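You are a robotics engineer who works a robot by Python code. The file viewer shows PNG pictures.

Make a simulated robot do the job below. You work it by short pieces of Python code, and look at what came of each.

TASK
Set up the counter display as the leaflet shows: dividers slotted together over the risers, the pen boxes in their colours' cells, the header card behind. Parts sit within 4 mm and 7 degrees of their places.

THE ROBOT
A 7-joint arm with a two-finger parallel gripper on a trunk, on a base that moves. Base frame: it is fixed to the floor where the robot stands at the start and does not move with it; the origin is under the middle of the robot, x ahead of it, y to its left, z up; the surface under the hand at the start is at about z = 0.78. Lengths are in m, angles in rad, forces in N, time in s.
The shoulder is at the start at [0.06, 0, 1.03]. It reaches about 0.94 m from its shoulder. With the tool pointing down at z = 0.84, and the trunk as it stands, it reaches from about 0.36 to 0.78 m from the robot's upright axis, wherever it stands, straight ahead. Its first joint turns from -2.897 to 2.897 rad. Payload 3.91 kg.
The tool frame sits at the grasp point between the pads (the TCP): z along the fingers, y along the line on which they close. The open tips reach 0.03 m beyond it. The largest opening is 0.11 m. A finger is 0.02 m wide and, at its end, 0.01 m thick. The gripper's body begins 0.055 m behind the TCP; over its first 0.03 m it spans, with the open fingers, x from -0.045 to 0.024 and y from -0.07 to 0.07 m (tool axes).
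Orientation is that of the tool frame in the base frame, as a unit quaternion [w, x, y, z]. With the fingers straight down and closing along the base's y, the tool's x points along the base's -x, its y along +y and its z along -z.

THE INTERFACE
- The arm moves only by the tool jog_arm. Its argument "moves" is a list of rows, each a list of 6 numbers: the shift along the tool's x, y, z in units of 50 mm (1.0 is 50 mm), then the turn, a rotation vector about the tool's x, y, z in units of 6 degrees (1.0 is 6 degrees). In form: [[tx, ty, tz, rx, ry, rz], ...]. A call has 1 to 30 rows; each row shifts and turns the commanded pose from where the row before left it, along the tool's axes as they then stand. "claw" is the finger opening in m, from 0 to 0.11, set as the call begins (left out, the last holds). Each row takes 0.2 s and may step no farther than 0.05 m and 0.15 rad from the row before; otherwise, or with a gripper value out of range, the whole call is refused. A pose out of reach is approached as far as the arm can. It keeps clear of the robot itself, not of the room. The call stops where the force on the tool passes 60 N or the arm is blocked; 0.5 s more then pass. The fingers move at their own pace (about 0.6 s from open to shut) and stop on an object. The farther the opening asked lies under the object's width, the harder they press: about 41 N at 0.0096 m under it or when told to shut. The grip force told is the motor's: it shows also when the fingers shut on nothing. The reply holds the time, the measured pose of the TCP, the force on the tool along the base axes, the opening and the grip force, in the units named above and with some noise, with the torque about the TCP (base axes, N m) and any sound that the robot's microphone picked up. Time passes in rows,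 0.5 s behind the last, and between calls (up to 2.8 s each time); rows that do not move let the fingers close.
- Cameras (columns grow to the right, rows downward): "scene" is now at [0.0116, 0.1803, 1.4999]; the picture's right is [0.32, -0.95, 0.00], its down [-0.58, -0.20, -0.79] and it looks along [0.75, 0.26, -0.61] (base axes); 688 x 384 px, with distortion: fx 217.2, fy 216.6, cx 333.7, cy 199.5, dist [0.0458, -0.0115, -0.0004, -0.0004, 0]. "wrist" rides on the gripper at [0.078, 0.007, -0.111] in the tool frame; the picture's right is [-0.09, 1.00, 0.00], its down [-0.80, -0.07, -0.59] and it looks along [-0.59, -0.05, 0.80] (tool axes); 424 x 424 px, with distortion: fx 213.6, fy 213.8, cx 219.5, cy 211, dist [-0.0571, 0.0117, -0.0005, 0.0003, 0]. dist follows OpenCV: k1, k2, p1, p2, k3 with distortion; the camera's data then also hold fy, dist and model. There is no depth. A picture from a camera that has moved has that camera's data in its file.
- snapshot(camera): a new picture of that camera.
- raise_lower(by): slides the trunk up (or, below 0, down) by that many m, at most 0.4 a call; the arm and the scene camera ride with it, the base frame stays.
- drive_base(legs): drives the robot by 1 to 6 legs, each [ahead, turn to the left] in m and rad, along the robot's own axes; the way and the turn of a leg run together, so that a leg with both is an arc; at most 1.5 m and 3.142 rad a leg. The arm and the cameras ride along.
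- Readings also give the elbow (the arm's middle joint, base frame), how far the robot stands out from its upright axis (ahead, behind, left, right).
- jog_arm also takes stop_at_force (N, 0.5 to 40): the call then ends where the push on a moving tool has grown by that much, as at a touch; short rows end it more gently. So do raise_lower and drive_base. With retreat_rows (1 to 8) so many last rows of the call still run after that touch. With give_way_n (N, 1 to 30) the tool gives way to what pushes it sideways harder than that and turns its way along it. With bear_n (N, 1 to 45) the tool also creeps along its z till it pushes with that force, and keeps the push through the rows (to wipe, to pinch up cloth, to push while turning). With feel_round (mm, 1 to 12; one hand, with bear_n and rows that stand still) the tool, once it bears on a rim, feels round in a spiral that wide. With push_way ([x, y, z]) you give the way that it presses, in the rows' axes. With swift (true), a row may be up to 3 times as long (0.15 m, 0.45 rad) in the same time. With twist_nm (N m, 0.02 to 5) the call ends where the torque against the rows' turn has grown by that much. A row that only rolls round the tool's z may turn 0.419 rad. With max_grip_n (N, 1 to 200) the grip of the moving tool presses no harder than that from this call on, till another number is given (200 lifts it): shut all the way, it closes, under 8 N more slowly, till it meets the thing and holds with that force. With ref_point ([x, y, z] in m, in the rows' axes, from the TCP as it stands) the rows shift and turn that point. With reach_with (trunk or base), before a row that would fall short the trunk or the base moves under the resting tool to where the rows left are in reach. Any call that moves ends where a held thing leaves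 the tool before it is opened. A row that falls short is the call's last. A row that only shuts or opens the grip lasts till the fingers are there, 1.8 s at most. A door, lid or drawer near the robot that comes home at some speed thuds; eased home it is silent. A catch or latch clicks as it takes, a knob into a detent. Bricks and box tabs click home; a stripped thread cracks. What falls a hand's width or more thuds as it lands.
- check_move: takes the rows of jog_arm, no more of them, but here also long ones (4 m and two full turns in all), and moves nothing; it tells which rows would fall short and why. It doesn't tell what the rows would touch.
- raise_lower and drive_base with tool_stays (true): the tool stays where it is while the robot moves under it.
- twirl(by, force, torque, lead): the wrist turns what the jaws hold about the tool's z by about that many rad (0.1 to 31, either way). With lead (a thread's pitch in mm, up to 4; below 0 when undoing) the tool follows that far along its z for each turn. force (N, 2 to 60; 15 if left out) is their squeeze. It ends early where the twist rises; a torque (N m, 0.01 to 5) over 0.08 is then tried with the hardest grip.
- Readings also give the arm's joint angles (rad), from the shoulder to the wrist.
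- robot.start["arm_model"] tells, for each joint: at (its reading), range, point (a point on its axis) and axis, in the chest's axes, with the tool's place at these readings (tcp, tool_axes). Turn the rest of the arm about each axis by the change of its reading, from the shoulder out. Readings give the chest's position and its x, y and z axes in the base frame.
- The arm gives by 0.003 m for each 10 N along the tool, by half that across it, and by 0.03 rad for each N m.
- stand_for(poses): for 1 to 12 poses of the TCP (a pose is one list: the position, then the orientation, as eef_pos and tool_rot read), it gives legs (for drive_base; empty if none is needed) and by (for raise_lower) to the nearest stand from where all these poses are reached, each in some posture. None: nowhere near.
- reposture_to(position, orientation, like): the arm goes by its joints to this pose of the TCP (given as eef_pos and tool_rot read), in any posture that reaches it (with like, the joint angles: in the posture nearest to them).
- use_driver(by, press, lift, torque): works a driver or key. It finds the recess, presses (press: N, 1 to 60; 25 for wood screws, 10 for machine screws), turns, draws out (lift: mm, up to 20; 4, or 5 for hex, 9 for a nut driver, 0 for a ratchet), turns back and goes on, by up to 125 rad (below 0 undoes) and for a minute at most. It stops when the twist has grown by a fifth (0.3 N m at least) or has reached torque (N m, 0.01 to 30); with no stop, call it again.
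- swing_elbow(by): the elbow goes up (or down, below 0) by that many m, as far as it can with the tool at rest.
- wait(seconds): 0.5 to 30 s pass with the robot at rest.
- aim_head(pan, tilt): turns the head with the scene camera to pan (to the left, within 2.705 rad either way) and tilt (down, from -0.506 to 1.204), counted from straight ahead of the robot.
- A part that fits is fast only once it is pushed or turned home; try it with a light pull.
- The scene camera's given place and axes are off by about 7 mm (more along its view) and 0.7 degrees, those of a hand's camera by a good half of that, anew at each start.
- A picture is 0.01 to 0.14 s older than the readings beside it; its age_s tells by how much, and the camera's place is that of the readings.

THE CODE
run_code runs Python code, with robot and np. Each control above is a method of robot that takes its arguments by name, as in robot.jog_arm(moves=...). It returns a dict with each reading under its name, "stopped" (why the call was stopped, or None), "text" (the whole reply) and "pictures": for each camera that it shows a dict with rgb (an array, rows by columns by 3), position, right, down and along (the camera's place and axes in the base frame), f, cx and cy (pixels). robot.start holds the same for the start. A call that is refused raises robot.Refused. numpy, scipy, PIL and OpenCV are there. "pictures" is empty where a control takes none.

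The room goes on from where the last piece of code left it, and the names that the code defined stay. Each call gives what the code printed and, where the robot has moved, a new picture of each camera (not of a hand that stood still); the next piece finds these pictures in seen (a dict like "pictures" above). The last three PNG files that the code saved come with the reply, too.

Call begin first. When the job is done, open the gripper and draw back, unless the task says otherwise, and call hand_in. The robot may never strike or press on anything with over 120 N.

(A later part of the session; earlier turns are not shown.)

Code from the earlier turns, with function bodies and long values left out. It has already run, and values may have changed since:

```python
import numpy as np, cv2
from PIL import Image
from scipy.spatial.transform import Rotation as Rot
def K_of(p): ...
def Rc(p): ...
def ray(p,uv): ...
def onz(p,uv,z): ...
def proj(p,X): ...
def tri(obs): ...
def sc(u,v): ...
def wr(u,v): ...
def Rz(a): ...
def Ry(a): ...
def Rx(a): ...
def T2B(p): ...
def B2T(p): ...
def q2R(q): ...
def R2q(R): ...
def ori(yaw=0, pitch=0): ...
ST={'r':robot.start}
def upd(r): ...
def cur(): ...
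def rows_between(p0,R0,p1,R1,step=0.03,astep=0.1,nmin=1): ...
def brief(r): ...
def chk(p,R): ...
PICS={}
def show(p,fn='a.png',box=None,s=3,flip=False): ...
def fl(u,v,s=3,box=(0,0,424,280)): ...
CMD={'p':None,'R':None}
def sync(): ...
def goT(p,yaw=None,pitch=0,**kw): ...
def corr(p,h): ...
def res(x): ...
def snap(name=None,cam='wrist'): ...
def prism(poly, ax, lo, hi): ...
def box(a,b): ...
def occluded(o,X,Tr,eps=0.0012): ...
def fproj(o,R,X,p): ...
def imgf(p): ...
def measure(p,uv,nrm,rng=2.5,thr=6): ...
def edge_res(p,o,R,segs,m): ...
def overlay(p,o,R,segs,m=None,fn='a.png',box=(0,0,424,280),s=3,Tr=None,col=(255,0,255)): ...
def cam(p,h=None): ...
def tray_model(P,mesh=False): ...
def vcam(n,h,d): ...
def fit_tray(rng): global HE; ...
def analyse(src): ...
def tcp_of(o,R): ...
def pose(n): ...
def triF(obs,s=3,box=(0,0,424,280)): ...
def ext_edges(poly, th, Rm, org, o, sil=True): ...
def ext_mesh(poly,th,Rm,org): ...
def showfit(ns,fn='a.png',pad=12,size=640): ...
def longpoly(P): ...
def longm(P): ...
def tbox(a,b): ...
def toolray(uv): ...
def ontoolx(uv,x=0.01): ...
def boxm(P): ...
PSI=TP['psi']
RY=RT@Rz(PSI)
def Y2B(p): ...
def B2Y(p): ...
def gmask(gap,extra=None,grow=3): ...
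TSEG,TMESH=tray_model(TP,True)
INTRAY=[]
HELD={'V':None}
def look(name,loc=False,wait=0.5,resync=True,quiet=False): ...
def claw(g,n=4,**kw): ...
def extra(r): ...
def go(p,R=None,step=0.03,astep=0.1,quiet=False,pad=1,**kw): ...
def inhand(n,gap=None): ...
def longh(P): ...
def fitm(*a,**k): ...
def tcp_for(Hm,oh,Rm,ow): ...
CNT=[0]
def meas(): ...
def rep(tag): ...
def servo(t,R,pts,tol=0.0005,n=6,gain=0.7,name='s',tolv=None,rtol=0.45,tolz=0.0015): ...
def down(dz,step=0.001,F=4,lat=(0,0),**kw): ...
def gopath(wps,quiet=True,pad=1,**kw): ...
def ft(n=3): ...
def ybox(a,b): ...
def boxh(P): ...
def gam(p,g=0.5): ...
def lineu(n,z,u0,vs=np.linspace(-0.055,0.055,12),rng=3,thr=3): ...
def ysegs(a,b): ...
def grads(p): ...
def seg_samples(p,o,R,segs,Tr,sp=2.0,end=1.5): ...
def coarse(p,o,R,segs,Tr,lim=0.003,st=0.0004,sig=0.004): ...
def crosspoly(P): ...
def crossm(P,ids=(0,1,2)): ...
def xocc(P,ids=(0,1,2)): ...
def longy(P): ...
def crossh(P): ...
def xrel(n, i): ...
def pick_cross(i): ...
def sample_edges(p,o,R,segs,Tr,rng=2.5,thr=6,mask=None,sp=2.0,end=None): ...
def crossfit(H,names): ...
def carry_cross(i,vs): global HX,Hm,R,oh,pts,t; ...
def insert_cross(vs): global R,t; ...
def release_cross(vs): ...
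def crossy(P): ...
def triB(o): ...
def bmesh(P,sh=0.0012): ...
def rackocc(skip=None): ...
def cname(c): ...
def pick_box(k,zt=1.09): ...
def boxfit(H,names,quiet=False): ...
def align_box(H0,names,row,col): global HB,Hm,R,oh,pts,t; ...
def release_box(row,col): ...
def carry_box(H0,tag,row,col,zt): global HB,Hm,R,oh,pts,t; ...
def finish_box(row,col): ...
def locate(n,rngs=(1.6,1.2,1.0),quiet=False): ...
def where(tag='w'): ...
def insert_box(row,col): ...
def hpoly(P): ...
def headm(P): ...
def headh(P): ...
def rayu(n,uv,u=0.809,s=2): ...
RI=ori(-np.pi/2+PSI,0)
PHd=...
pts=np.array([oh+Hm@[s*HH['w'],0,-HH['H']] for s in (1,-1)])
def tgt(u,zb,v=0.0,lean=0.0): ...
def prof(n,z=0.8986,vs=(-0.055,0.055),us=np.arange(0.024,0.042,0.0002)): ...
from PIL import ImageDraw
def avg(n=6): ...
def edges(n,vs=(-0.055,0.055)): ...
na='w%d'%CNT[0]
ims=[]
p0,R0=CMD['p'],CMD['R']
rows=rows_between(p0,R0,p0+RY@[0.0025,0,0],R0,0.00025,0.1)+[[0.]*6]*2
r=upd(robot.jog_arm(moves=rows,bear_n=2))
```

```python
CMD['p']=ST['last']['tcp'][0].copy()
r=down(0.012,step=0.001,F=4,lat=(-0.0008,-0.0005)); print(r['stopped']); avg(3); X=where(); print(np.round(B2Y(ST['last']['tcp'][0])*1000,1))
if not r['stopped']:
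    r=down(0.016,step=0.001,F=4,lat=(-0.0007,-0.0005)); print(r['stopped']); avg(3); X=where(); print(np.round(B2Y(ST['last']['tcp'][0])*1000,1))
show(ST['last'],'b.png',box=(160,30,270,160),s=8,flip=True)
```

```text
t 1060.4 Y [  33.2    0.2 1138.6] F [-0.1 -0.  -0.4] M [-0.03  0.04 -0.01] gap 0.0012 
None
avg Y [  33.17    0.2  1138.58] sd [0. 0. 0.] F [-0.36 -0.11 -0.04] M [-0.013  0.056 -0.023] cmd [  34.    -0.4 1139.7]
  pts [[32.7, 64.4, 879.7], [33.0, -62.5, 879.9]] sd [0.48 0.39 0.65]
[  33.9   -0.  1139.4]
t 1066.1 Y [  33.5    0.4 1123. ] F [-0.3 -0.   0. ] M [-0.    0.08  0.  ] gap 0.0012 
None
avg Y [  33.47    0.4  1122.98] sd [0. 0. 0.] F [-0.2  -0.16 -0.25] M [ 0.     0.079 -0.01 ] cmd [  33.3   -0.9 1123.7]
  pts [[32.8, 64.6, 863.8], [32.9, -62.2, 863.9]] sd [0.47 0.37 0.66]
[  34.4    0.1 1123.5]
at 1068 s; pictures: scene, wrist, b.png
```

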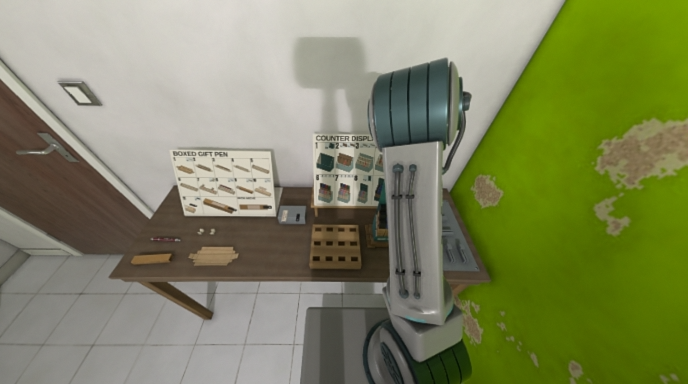

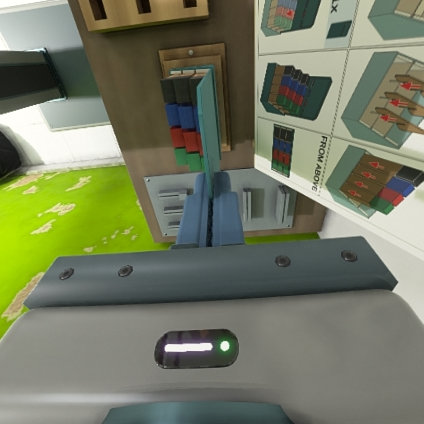

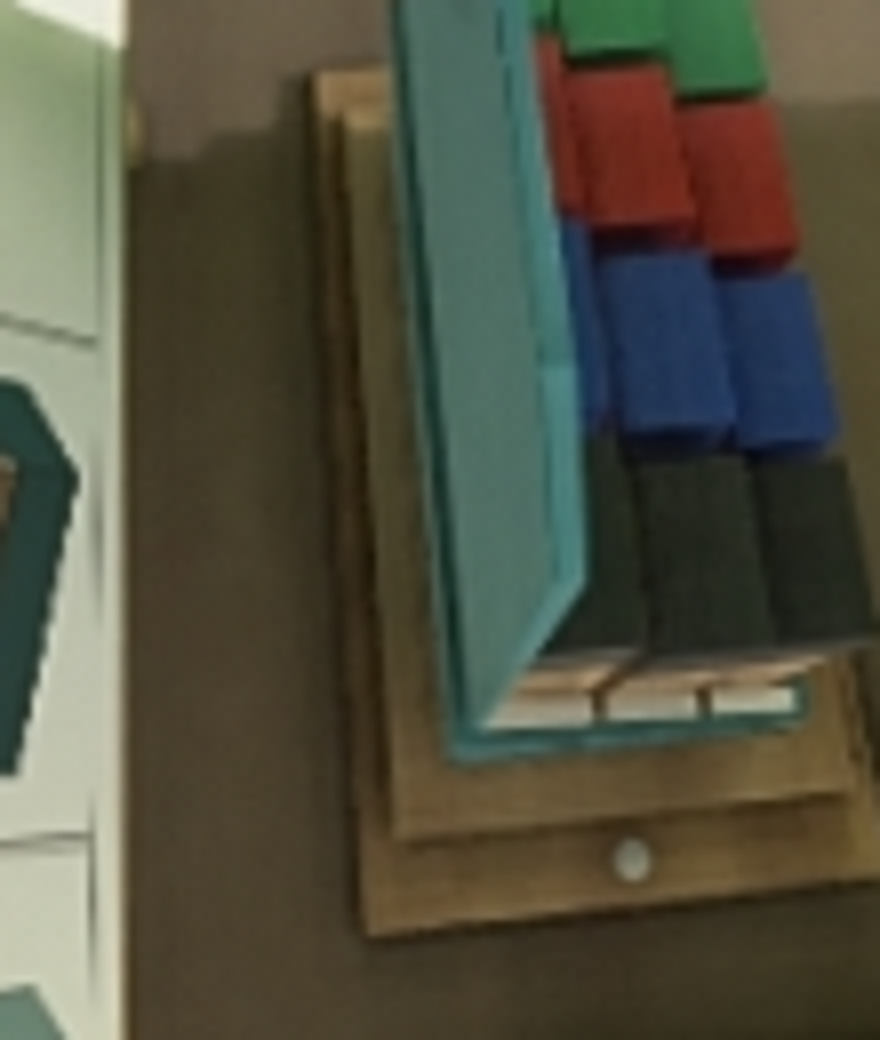

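```python
c=pts.mean(0); p0,R0=CMD['p'],CMD['R']
dR=Rot.from_rotvec(RY@[0,-0.007,0]).as_matrix(); Rn=dR@R0
pn=p0+R0@c-Rn@c+RY@[-0.0004,-0.0006,-0.022]
print(np.round(B2Y(pn)*1000,1))
r=gopath([(pn,Rn,0.001)],quiet=False,pad=3,stop_at_force=4); print(r['stopped']); avg(3); X=where(); print(np.round(B2Y(ST['last']['tcp'][0])*1000,1))
```

```text
[  31.1   -1.5 1101.7]
t 1073.0 Y [  31.2   -0.5 1099.9] F [-0.3  0.1  0.1] M [-0.02  0.04 -0.03] gap 0.0012 
None
avg Y [  31.16   -0.48 1099.94] sd [0.   0.   0.05] F [ 0.17 -0.04 -0.21] M [ 0.013  0.023 -0.007] cmd [  31.1   -1.5 1101.7]
  pts [[32.4, 64.4, 841.2], [32.7, -62.4, 841.2]] sd [0.43 0.34 0.64]
[  31.2   -0.4 1100.8]
at 1075 s; pictures: scene, wrist
```

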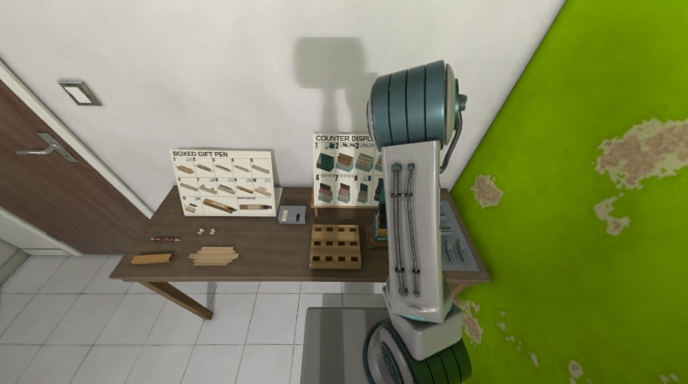

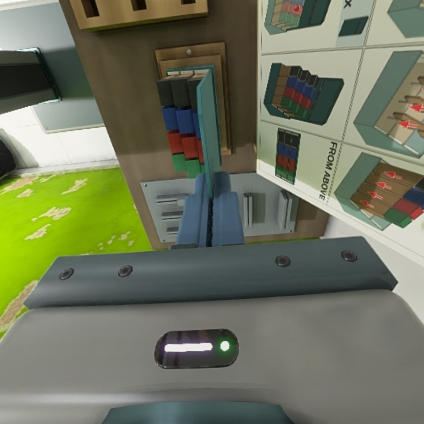

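```python
r=down(0.024,step=0.001,F=4,lat=(0.0003,-0.0003)); print(r['stopped']); avg(2); X=where(); print(np.round(B2Y(ST['last']['tcp'][0])*1000,1))
if not r['stopped']:
    r=down(0.022,step=0.001,F=4); print(r['stopped']); avg(2); X=where(); print(np.round(B2Y(ST['last']['tcp'][0])*1000,1))
if not r['stopped']:
    r=down(0.012,step=0.0008,F=4); print(r['stopped']); avg(2); X=where(); print(np.round(B2Y(ST['last']['tcp'][0])*1000,1))
show(ST['last'],'b.png',box=(130,20,290,200),s=6,flip=True)
```

```text
t 1080.3 Y [  31.1   -1.  1075. ] F [-0.2 -0.2 -0.4] M [-0.01  0.01 -0.01] gap 0.0012 
None
avg Y [  31.15   -1.02 1075.08] sd [0. 0. 0.] F [-0.01 -0.11 -0.28] M [0.014 0.048 0.015] cmd [  31.4   -1.8 1077.7]
  pts [[32.4, 64.6, 815.7], [32.5, -62.3, 815.7]] sd [0.42 0.33 0.63]
[  31.6   -0.2 1075.3]
t 1086.5 Y [  30.8   -0.8 1052.5] F [ 0.1 -0.1 -0.1] M [ 0.    0.06 -0.03] gap 0.0012 
None
avg Y [  30.82   -0.78 1052.58] sd [0. 0. 0.] F [-0.23 -0.05  0.05] M [-0.039  0.038 -0.02 ] cmd [  31.4   -1.8 1055.7]
  pts [[32.9, 64.3, 794.5], [33.0, -62.6, 794.5]] sd [0.41 0.28 0.58]
[  32.1   -0.5 1054.1]
t 1090.0 Y [  30.3   -1.  1048.1] F [0.  0.  0.5] M [0.07 0.04 0.01] gap 0.0012 ['stopped in row 10: the force on the tool changed by as much ']
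stopped in row 10: the force on the tool changed by as much as was asked; the commanded pose now lies on the row's line, as far along as the tool got
avg Y [  30.34   -0.9  1048.08] sd [0. 0. 0.] F [-0.12  0.08  0.89] M [ 0.043  0.026 -0.01 ] cmd [  31.4   -1.8 1051.2]
  pts [[32.6, 63.7, 789.1], [32.7, -63.2, 789.1]] sd [0.4  0.28 0.59]
[  31.5   -1.1 1048.7]
at 1091 s; pictures: scene, wrist, b.png
```

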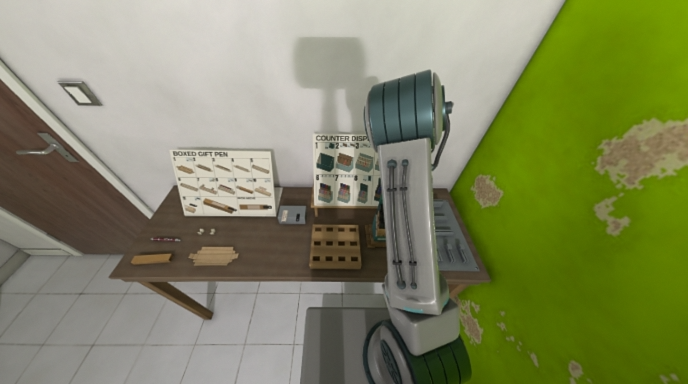

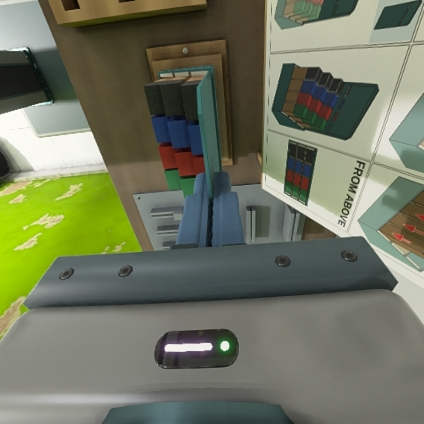

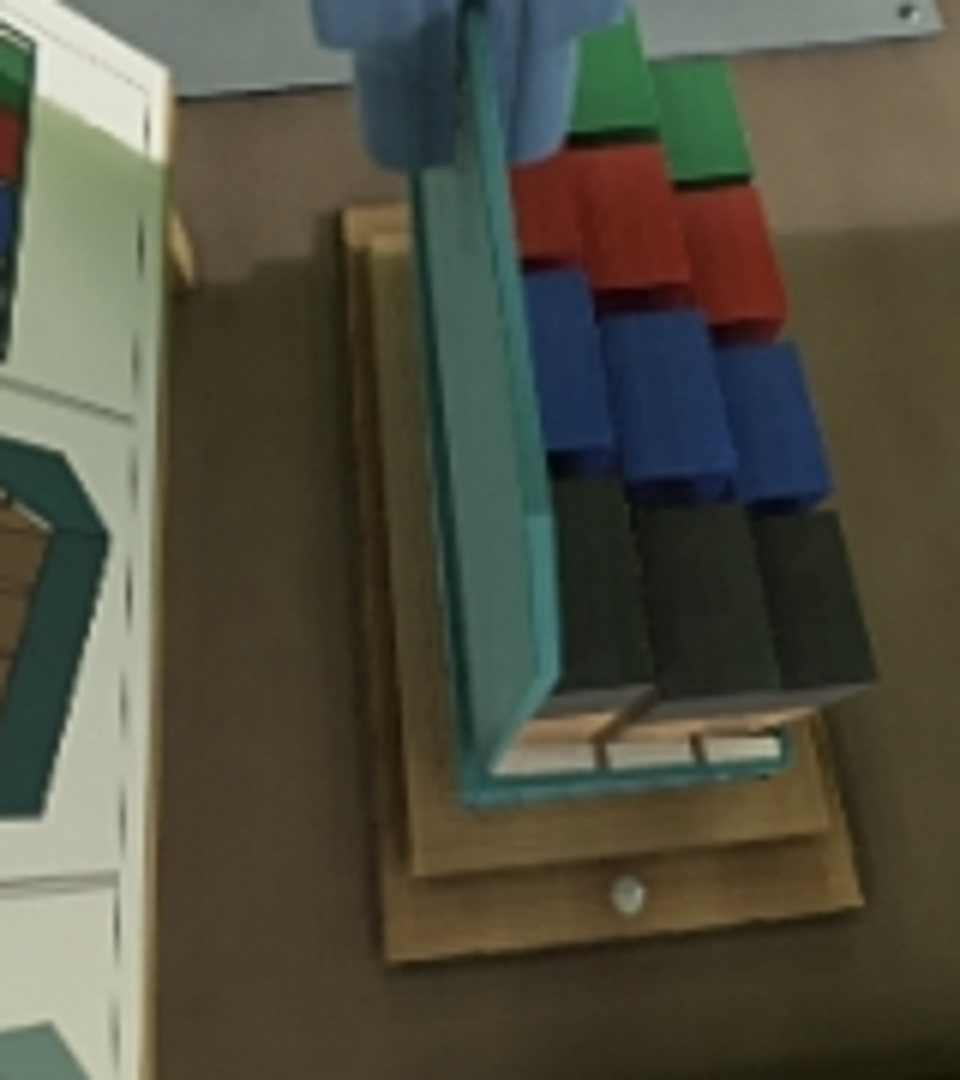

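```python
claw(0.012,n=5)
claw(0.04,n=4)
gopath([(CMD['p']+[0,0,0.045],CMD['R'],0.005)],quiet=False,pad=2,stop_at_force=4)
gopath([(CMD['p']+[0,0,0.035],CMD['R'],0.012)],quiet=False,pad=2)
HELD['V']=None
PF=dict(PHd); PF.update(dict(zip('uvz',B2T(Y2B([0.0315,0,1.0533])))),yaw=PSI,lean=0,roll=0,H=0.2648)
po,th_,Rm_,ow_=headm(PF)[0]
HELD['V']=None
p=look('f1'); show(p,'b.png',s=2,flip=True)
```

```text
claw 0.012 gap 0.0122 gf 0.0 F [-0.1 -0.1  0.5] None []
claw 0.04 gap 0.0402 gf 0.2 F [ 0.1 -0.2  0. ] None []
t 1096.0 Y [  31.9   -0.9 1092.5] F [-0.1  0.1  0. ] M [-0.    0.02  0.01] gap 0.0402 
t 1097.3 Y [  30.6    0.4 1127.6] F [-0.4 -0.2  0.4] M [-0.01 -0.06 -0.02] gap 0.0402 
look f1 T [ 664.   -26.5 1127.2] Y [  31.9    0.2 1127.2] vs cmd [ 0.4  2.  -3.9] [ 0.04 -0.11  0.07] F [0.44, 0.28, -0.37]
at 1098 s; pictures: scene, wrist, b.png
```

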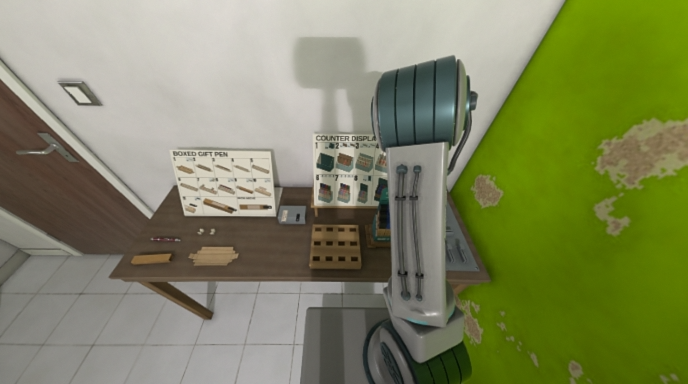

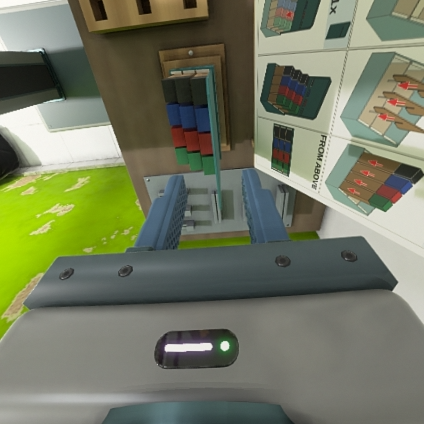

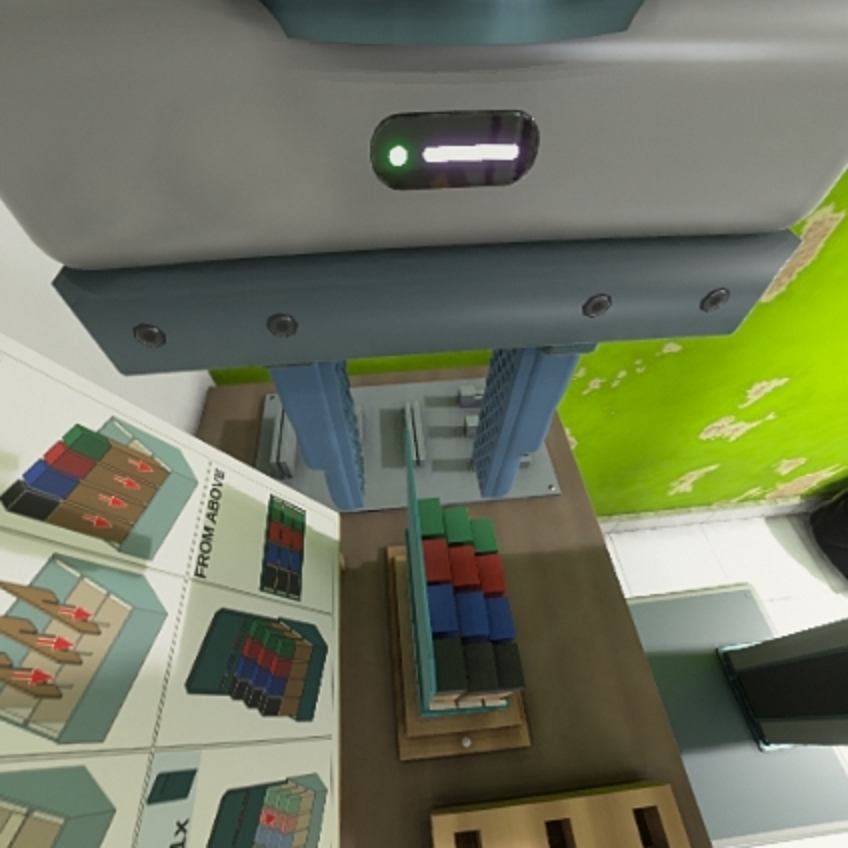

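```python
go(T2B([0.53,-0.03,1.14]),RI,step=0.02,claw=0.11)
p=look('f2',loc=True)
print(chk(T2B([0.53,-0.027,1.03]),ori(PSI,0.55)))
go(T2B([0.52,-0.027,1.12]),ori(PSI,0.3),step=0.02)
go(T2B([0.535,-0.027,1.03]),ori(PSI,0.6),step=0.02,pad=2)
p=look('f3',loc=True); show(p,'a.png',box=(60,0,364,270),s=4,flip=True)
show(PICS['f2'],'b.png',box=(160,0,424,250),s=4,flip=True)
```

```text
t 1099.8 T [ 528.7  -29.8 1141.8] err [-1.3  0.2  1.8] F [-0.2 -0.1  0. ] M [0.03 0.03 0.  ] gap 0.1101  
loc f2 n 134 res 0.16 d [0.15 0.09 0.28] [ 0.01 -0.02  0.02] nest [-0.3   0.11 -0.15] sd [0.46 0.35 0.63]
look f2 T [ 530.   -29.8 1140.3] Y [-102.1   -2.3 1140.3] vs cmd [0.  0.2 0.3] [-0.04  0.11  0.27] F [-0.18, -0.08, -0.1]
would fall short: row 6 (row 6: joint 4 at its end (1 is at the shoulder); short by 0.019 m and 0.279 rad; the last pose is in reach with the trunk moved by -0.1 m; with reach_with the robot looks for a place from which the rows are in reach)
t 1104.0 T [ 519.   -27.5 1120.6] err [-1.  -0.5  0.6] F [0.4 0.7 0. ] M [ 0.01 -0.   -0.03] gap 0.1101  
t 1105.4 T [ 532.5  -27.6 1056.6] err [-2.5 -0.6 26.6] F [-0.3  1.  -0.5] M [-0.01  0.02  0.  ] gap 0.1101  ['out of reach, approached as far as the arm can: row 4 (row 4: joint 4 at its end (1 is at the shoulder); short by 0.01 m and 0.035 rad)']
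loc f3 n 145 res 0.12 d [ 0.72  0.07 -0.06] [-0.   -0.02 -0.  ] nest [-0.26  0.27  0.32] sd [0.44 0.4  0.45]
look f3 T [ 534.3  -28.4 1059. ] Y [ -97.8   -0.9 1059. ] vs cmd [-0.7 -1.4 29. ] [ 0.09  5.32 -0.25] F [0.08, 0.17, -0.21]
at 1106 s; pictures: scene, wrist, a.png, b.png
```

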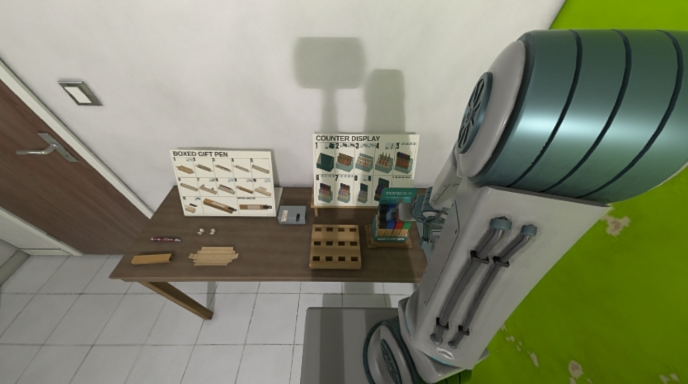

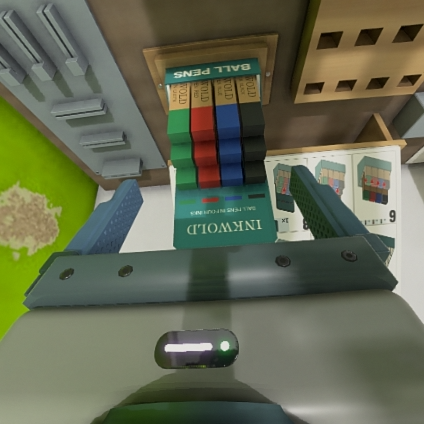

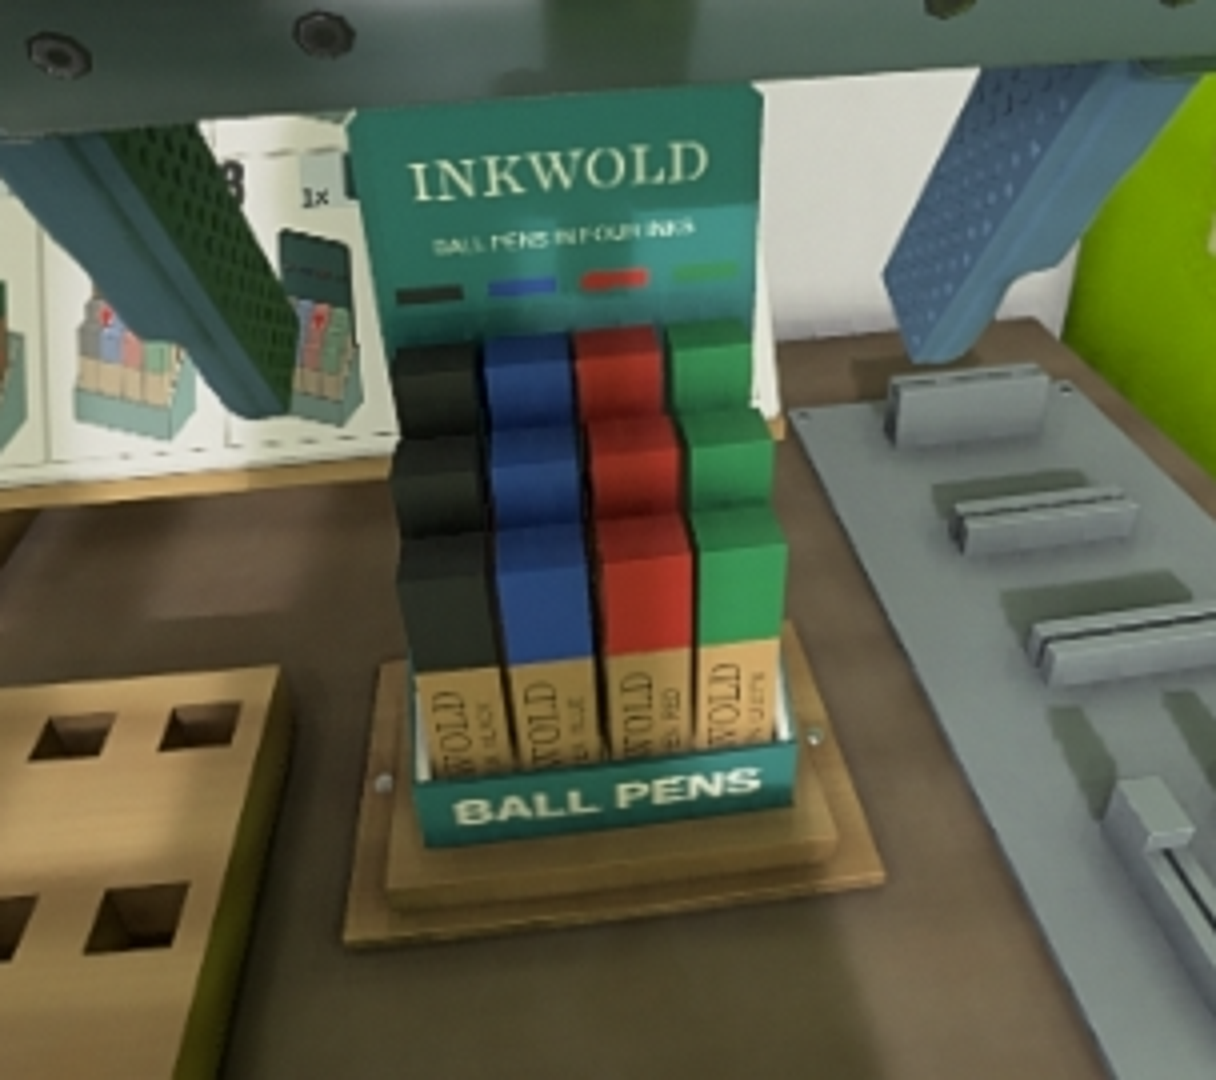

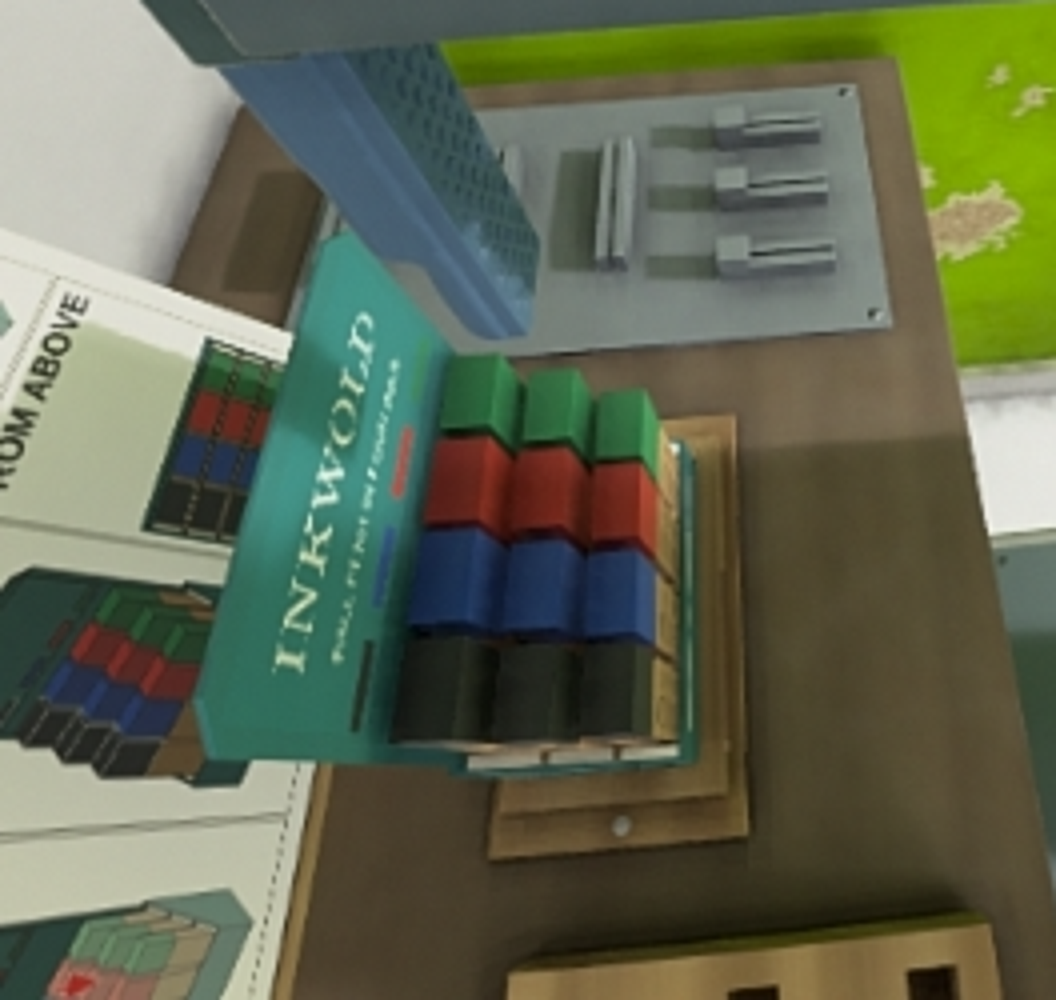

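```python
go(T2B([0.52,-0.027,1.13]),ori(PSI,0.45),step=0.02,pad=2)
p=look('f4',loc=True)
TrAll=np.concatenate([TMESH]+INTRAY)
PF2=fitm(headm,PF,['u','v','z','yaw','lean','roll'],['f1','f2','f3','f4'],rngs=(3,2,1.3),prior=dict(u=.003,v=.003,z=.003,lean=.02,yaw=.02,roll=.02),occ=lambda P:TrAll)
print('header top centre Y',np.round(B2Y(T2B([PF2['u'],PF2['v'],PF2['z']]))*1000,1))
showfit(['f3','f4'],'a.png')
# overlay ideal box tops
im=Image.fromarray(PICS['f4']['rgb']); s=6; bx=(140,30,300,220)
im=im.crop(bx).resize(((bx[2]-bx[0])*s,(bx[3]-bx[1])*s),Image.BICUBIC); d=ImageDraw.Draw(im); o,R=pose('f4')
for u,z in [(-0.0205,0.9245),(0,0.9465),(0.0203,0.969)]:
    for v in [0.0453,0.0151,-0.0151,-0.0453]:
        Q=np.array([Y2B([u+a*0.009,v+b*0.0135,z]) for a,b in [(-1,-1),(-1,1),(1,1),(1,-1),(-1,-1)]])
        uv=(fproj(o,R,Q,PICS['f4'])+0.5-bx[:2])*s; d.line([tuple(x) for x in uv],fill='yellow')
im.rotate(180).save('b.png')
```

```text
t 1107.3 T [ 518.6  -27.8 1128.7] err [-1.4 -0.8 -1.3] F [-0.3  0.1  0.4] M [ 0.    0.01 -0.03] gap 0.1101  
loc f4 n 127 res 0.15 d [-0.48  0.33 -0.01] [0.   0.01 0.  ] nest [-0.26  0.33  0.11] sd [0.5  0.43 0.53]
look f4 T [ 518.7  -27.2 1129.4] Y [-113.5    0.4 1129.4] vs cmd [-1.3 -0.2 -0.6] [-0.46  0.    0.04] F [0.05, 0.08, 0.1]
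u=664.68(0.29) v=-27.03(0.26) z=1054.07(0.38) yaw=5.60(2.29) lean=-1.56(3.38) roll=0.69(2.96)
  n,res [('f1', 84, 0.16), ('f2', 94, 0.11), ('f3', 46, 0.14), ('f4', 77, 0.16)]
header top centre Y [  32.5   -0.3 1054.1]
at 1108 s; pictures: scene, wrist, a.png, b.png
```

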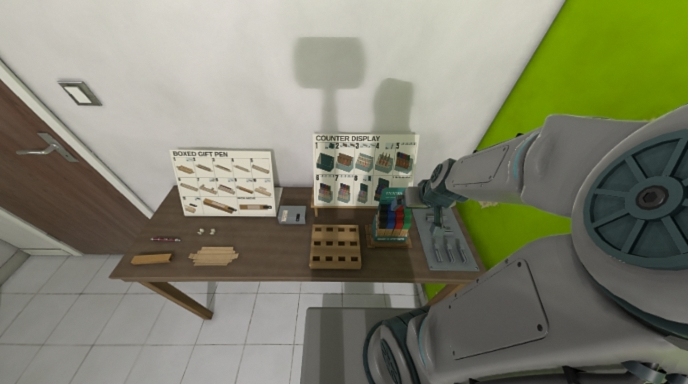

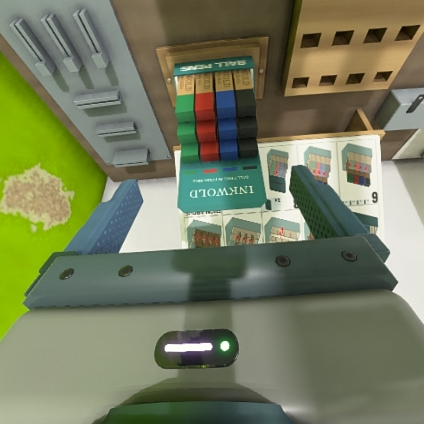

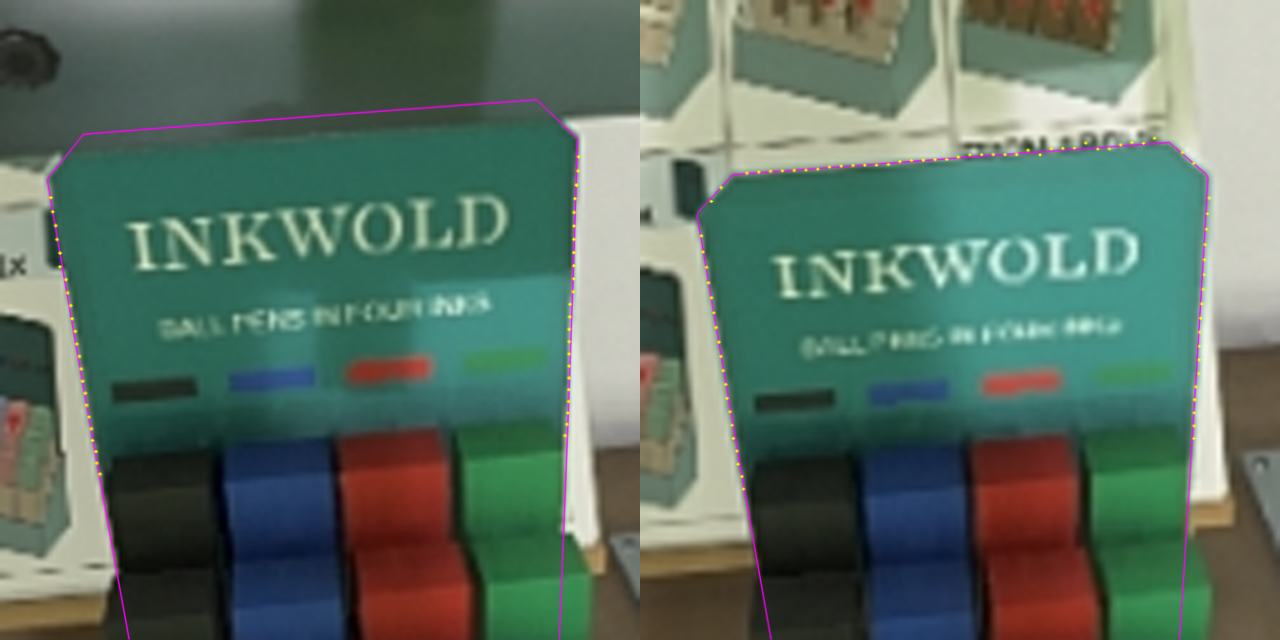

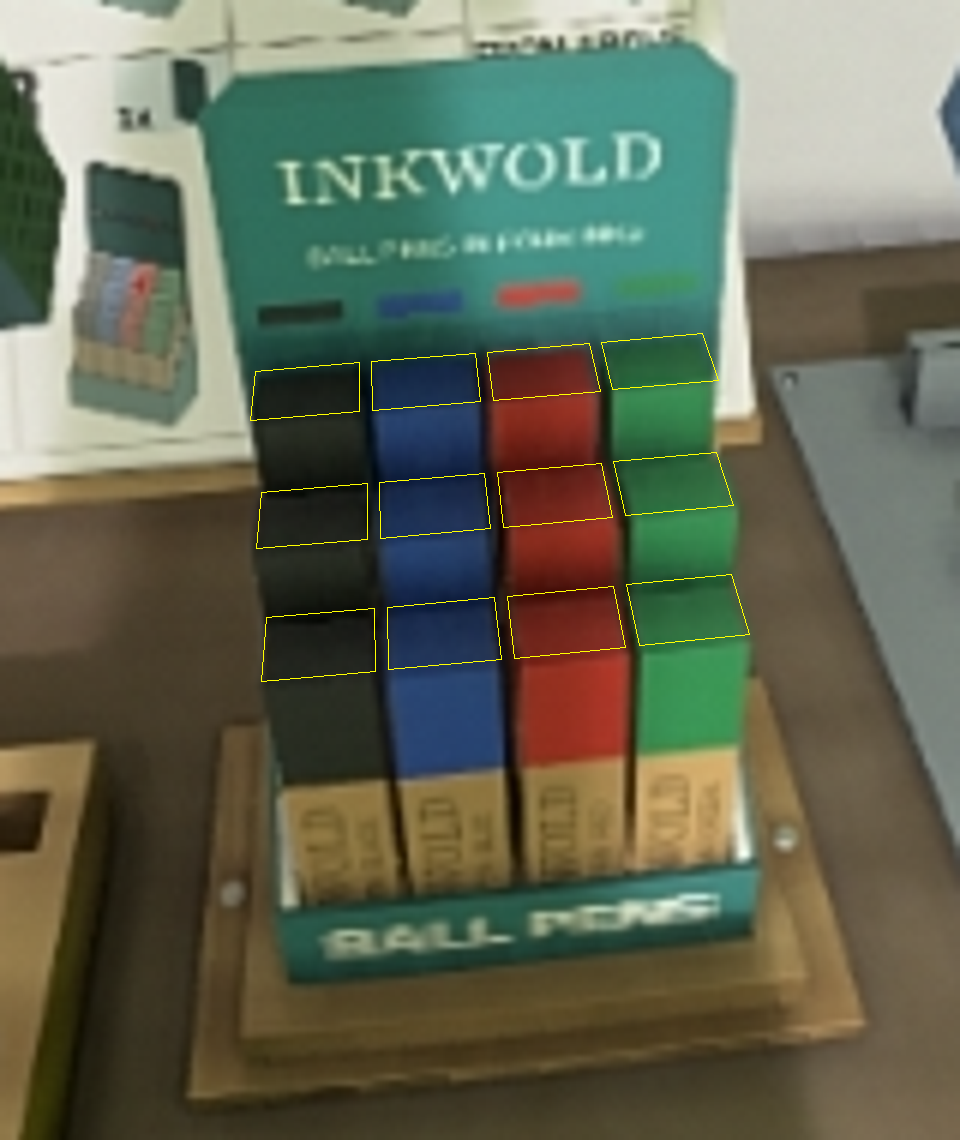

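```python
go(T2B([0.52,-0.05,1.22]),ori(PSI,0.3),step=0.02,pad=2)
upd(robot.wait(seconds=2))
s=robot.snapshot(camera='scene')['pictures']['scene']
a=Image.fromarray(robot.start['pictures']['scene']['rgb']).resize((1376,768),Image.BICUBIC); a.save('a.png')
show(s,'b.png',box=(90,110,510,300),s=3)
print(ST['r']['text'])
```

```text
t 1109.4 T [ 516.9  -49.4 1219.1] err [-3.1  0.6 -0.9] F [-0.6 -0.2  0. ] M [ 0.01 -0.01  0.02] gap 0.1101  
t: 1111.4
eef_pos: [0.4995, 0.1474, 1.2201]
tool_rot: [0.146, -0.193, 0.97, 0.03]
ft_force: [0.2, 0.1, -0.8]
mean force: [0.07, -0.1, 0.02]
ft_torque: [0.0, -0.01, 0.07]
finger_gap: 0.1101
gripper_force: 0.1
joint angles: [-0.216, -0.204, -0.511, 2.206, -0.016, 0.827, -0.284]
elbow: [0.1171, 0.0739, 1.5396]
trunk travel left (down, up): [-0.603, 0.007]
robot x, y, heading: [0.0858, 0.0932, 0.399]
stands out: [0.427, 0.255, 0.258, 0.258]
chest position: [0.0864, 0.0921, 1.1582]
chest axes: [[0.9214, 0.3887, 0.0], [-0.3887, 0.9214, 0.0], [0.0, 0.0, 1.0]]
head pan, tilt: [-0.002, 0.85]
at 1111 s; pictures: scene, wrist, a.png, b.png
```

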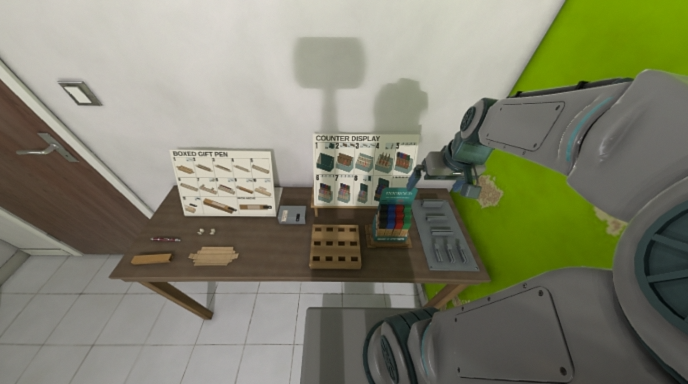

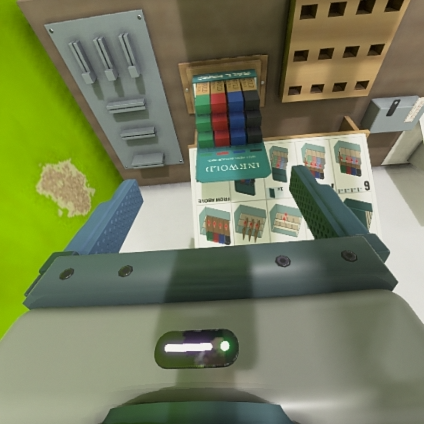

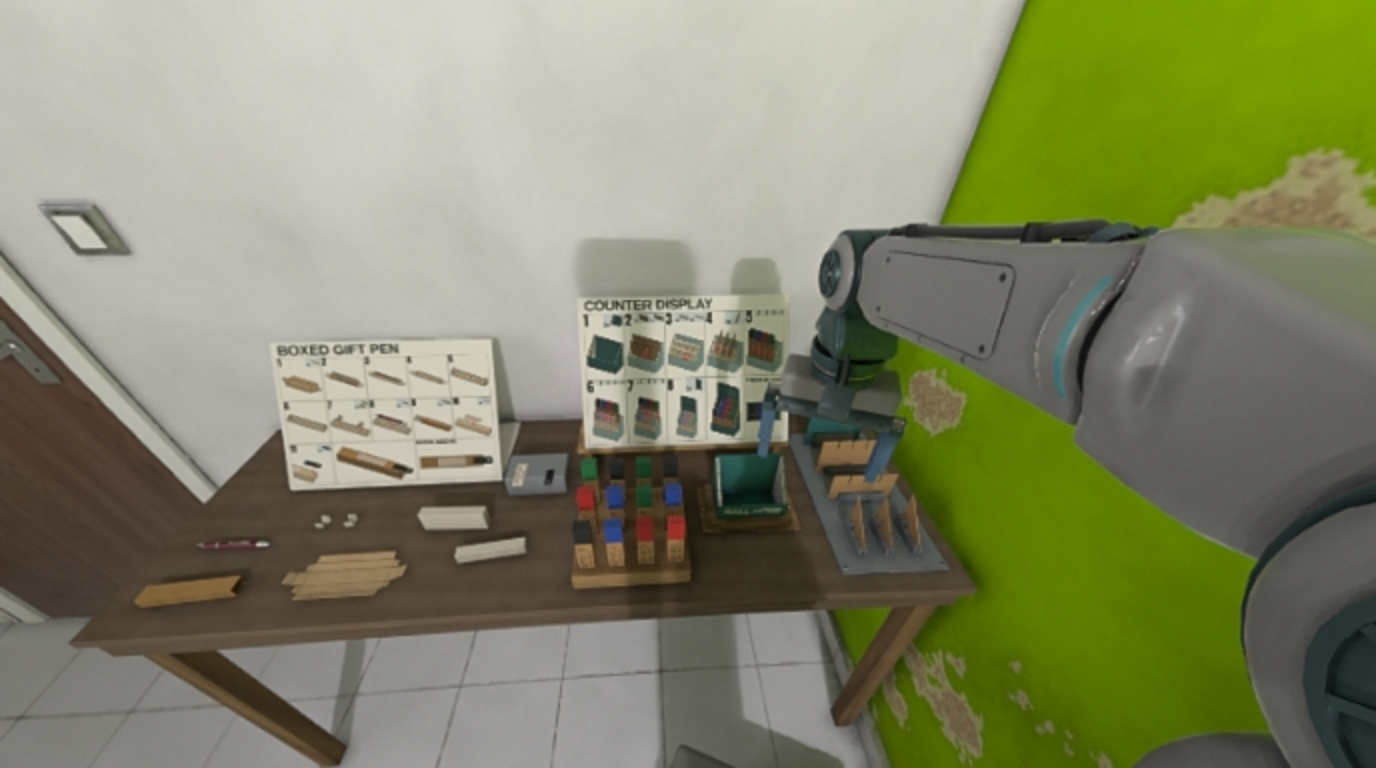

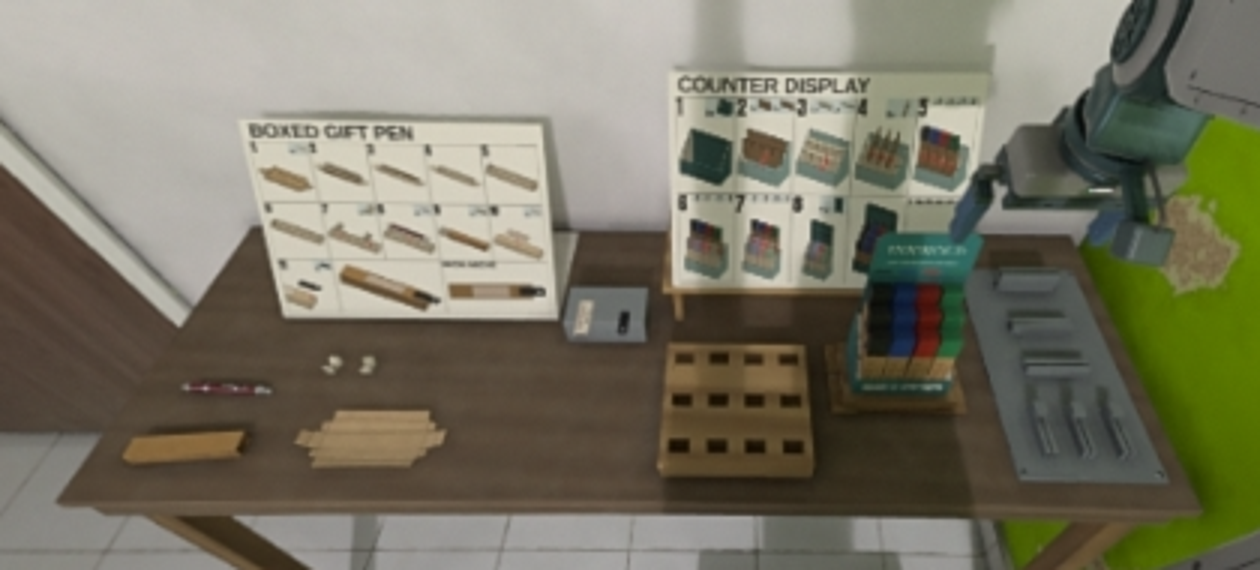

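Request:
hand_in()

```text
Handed in.
```

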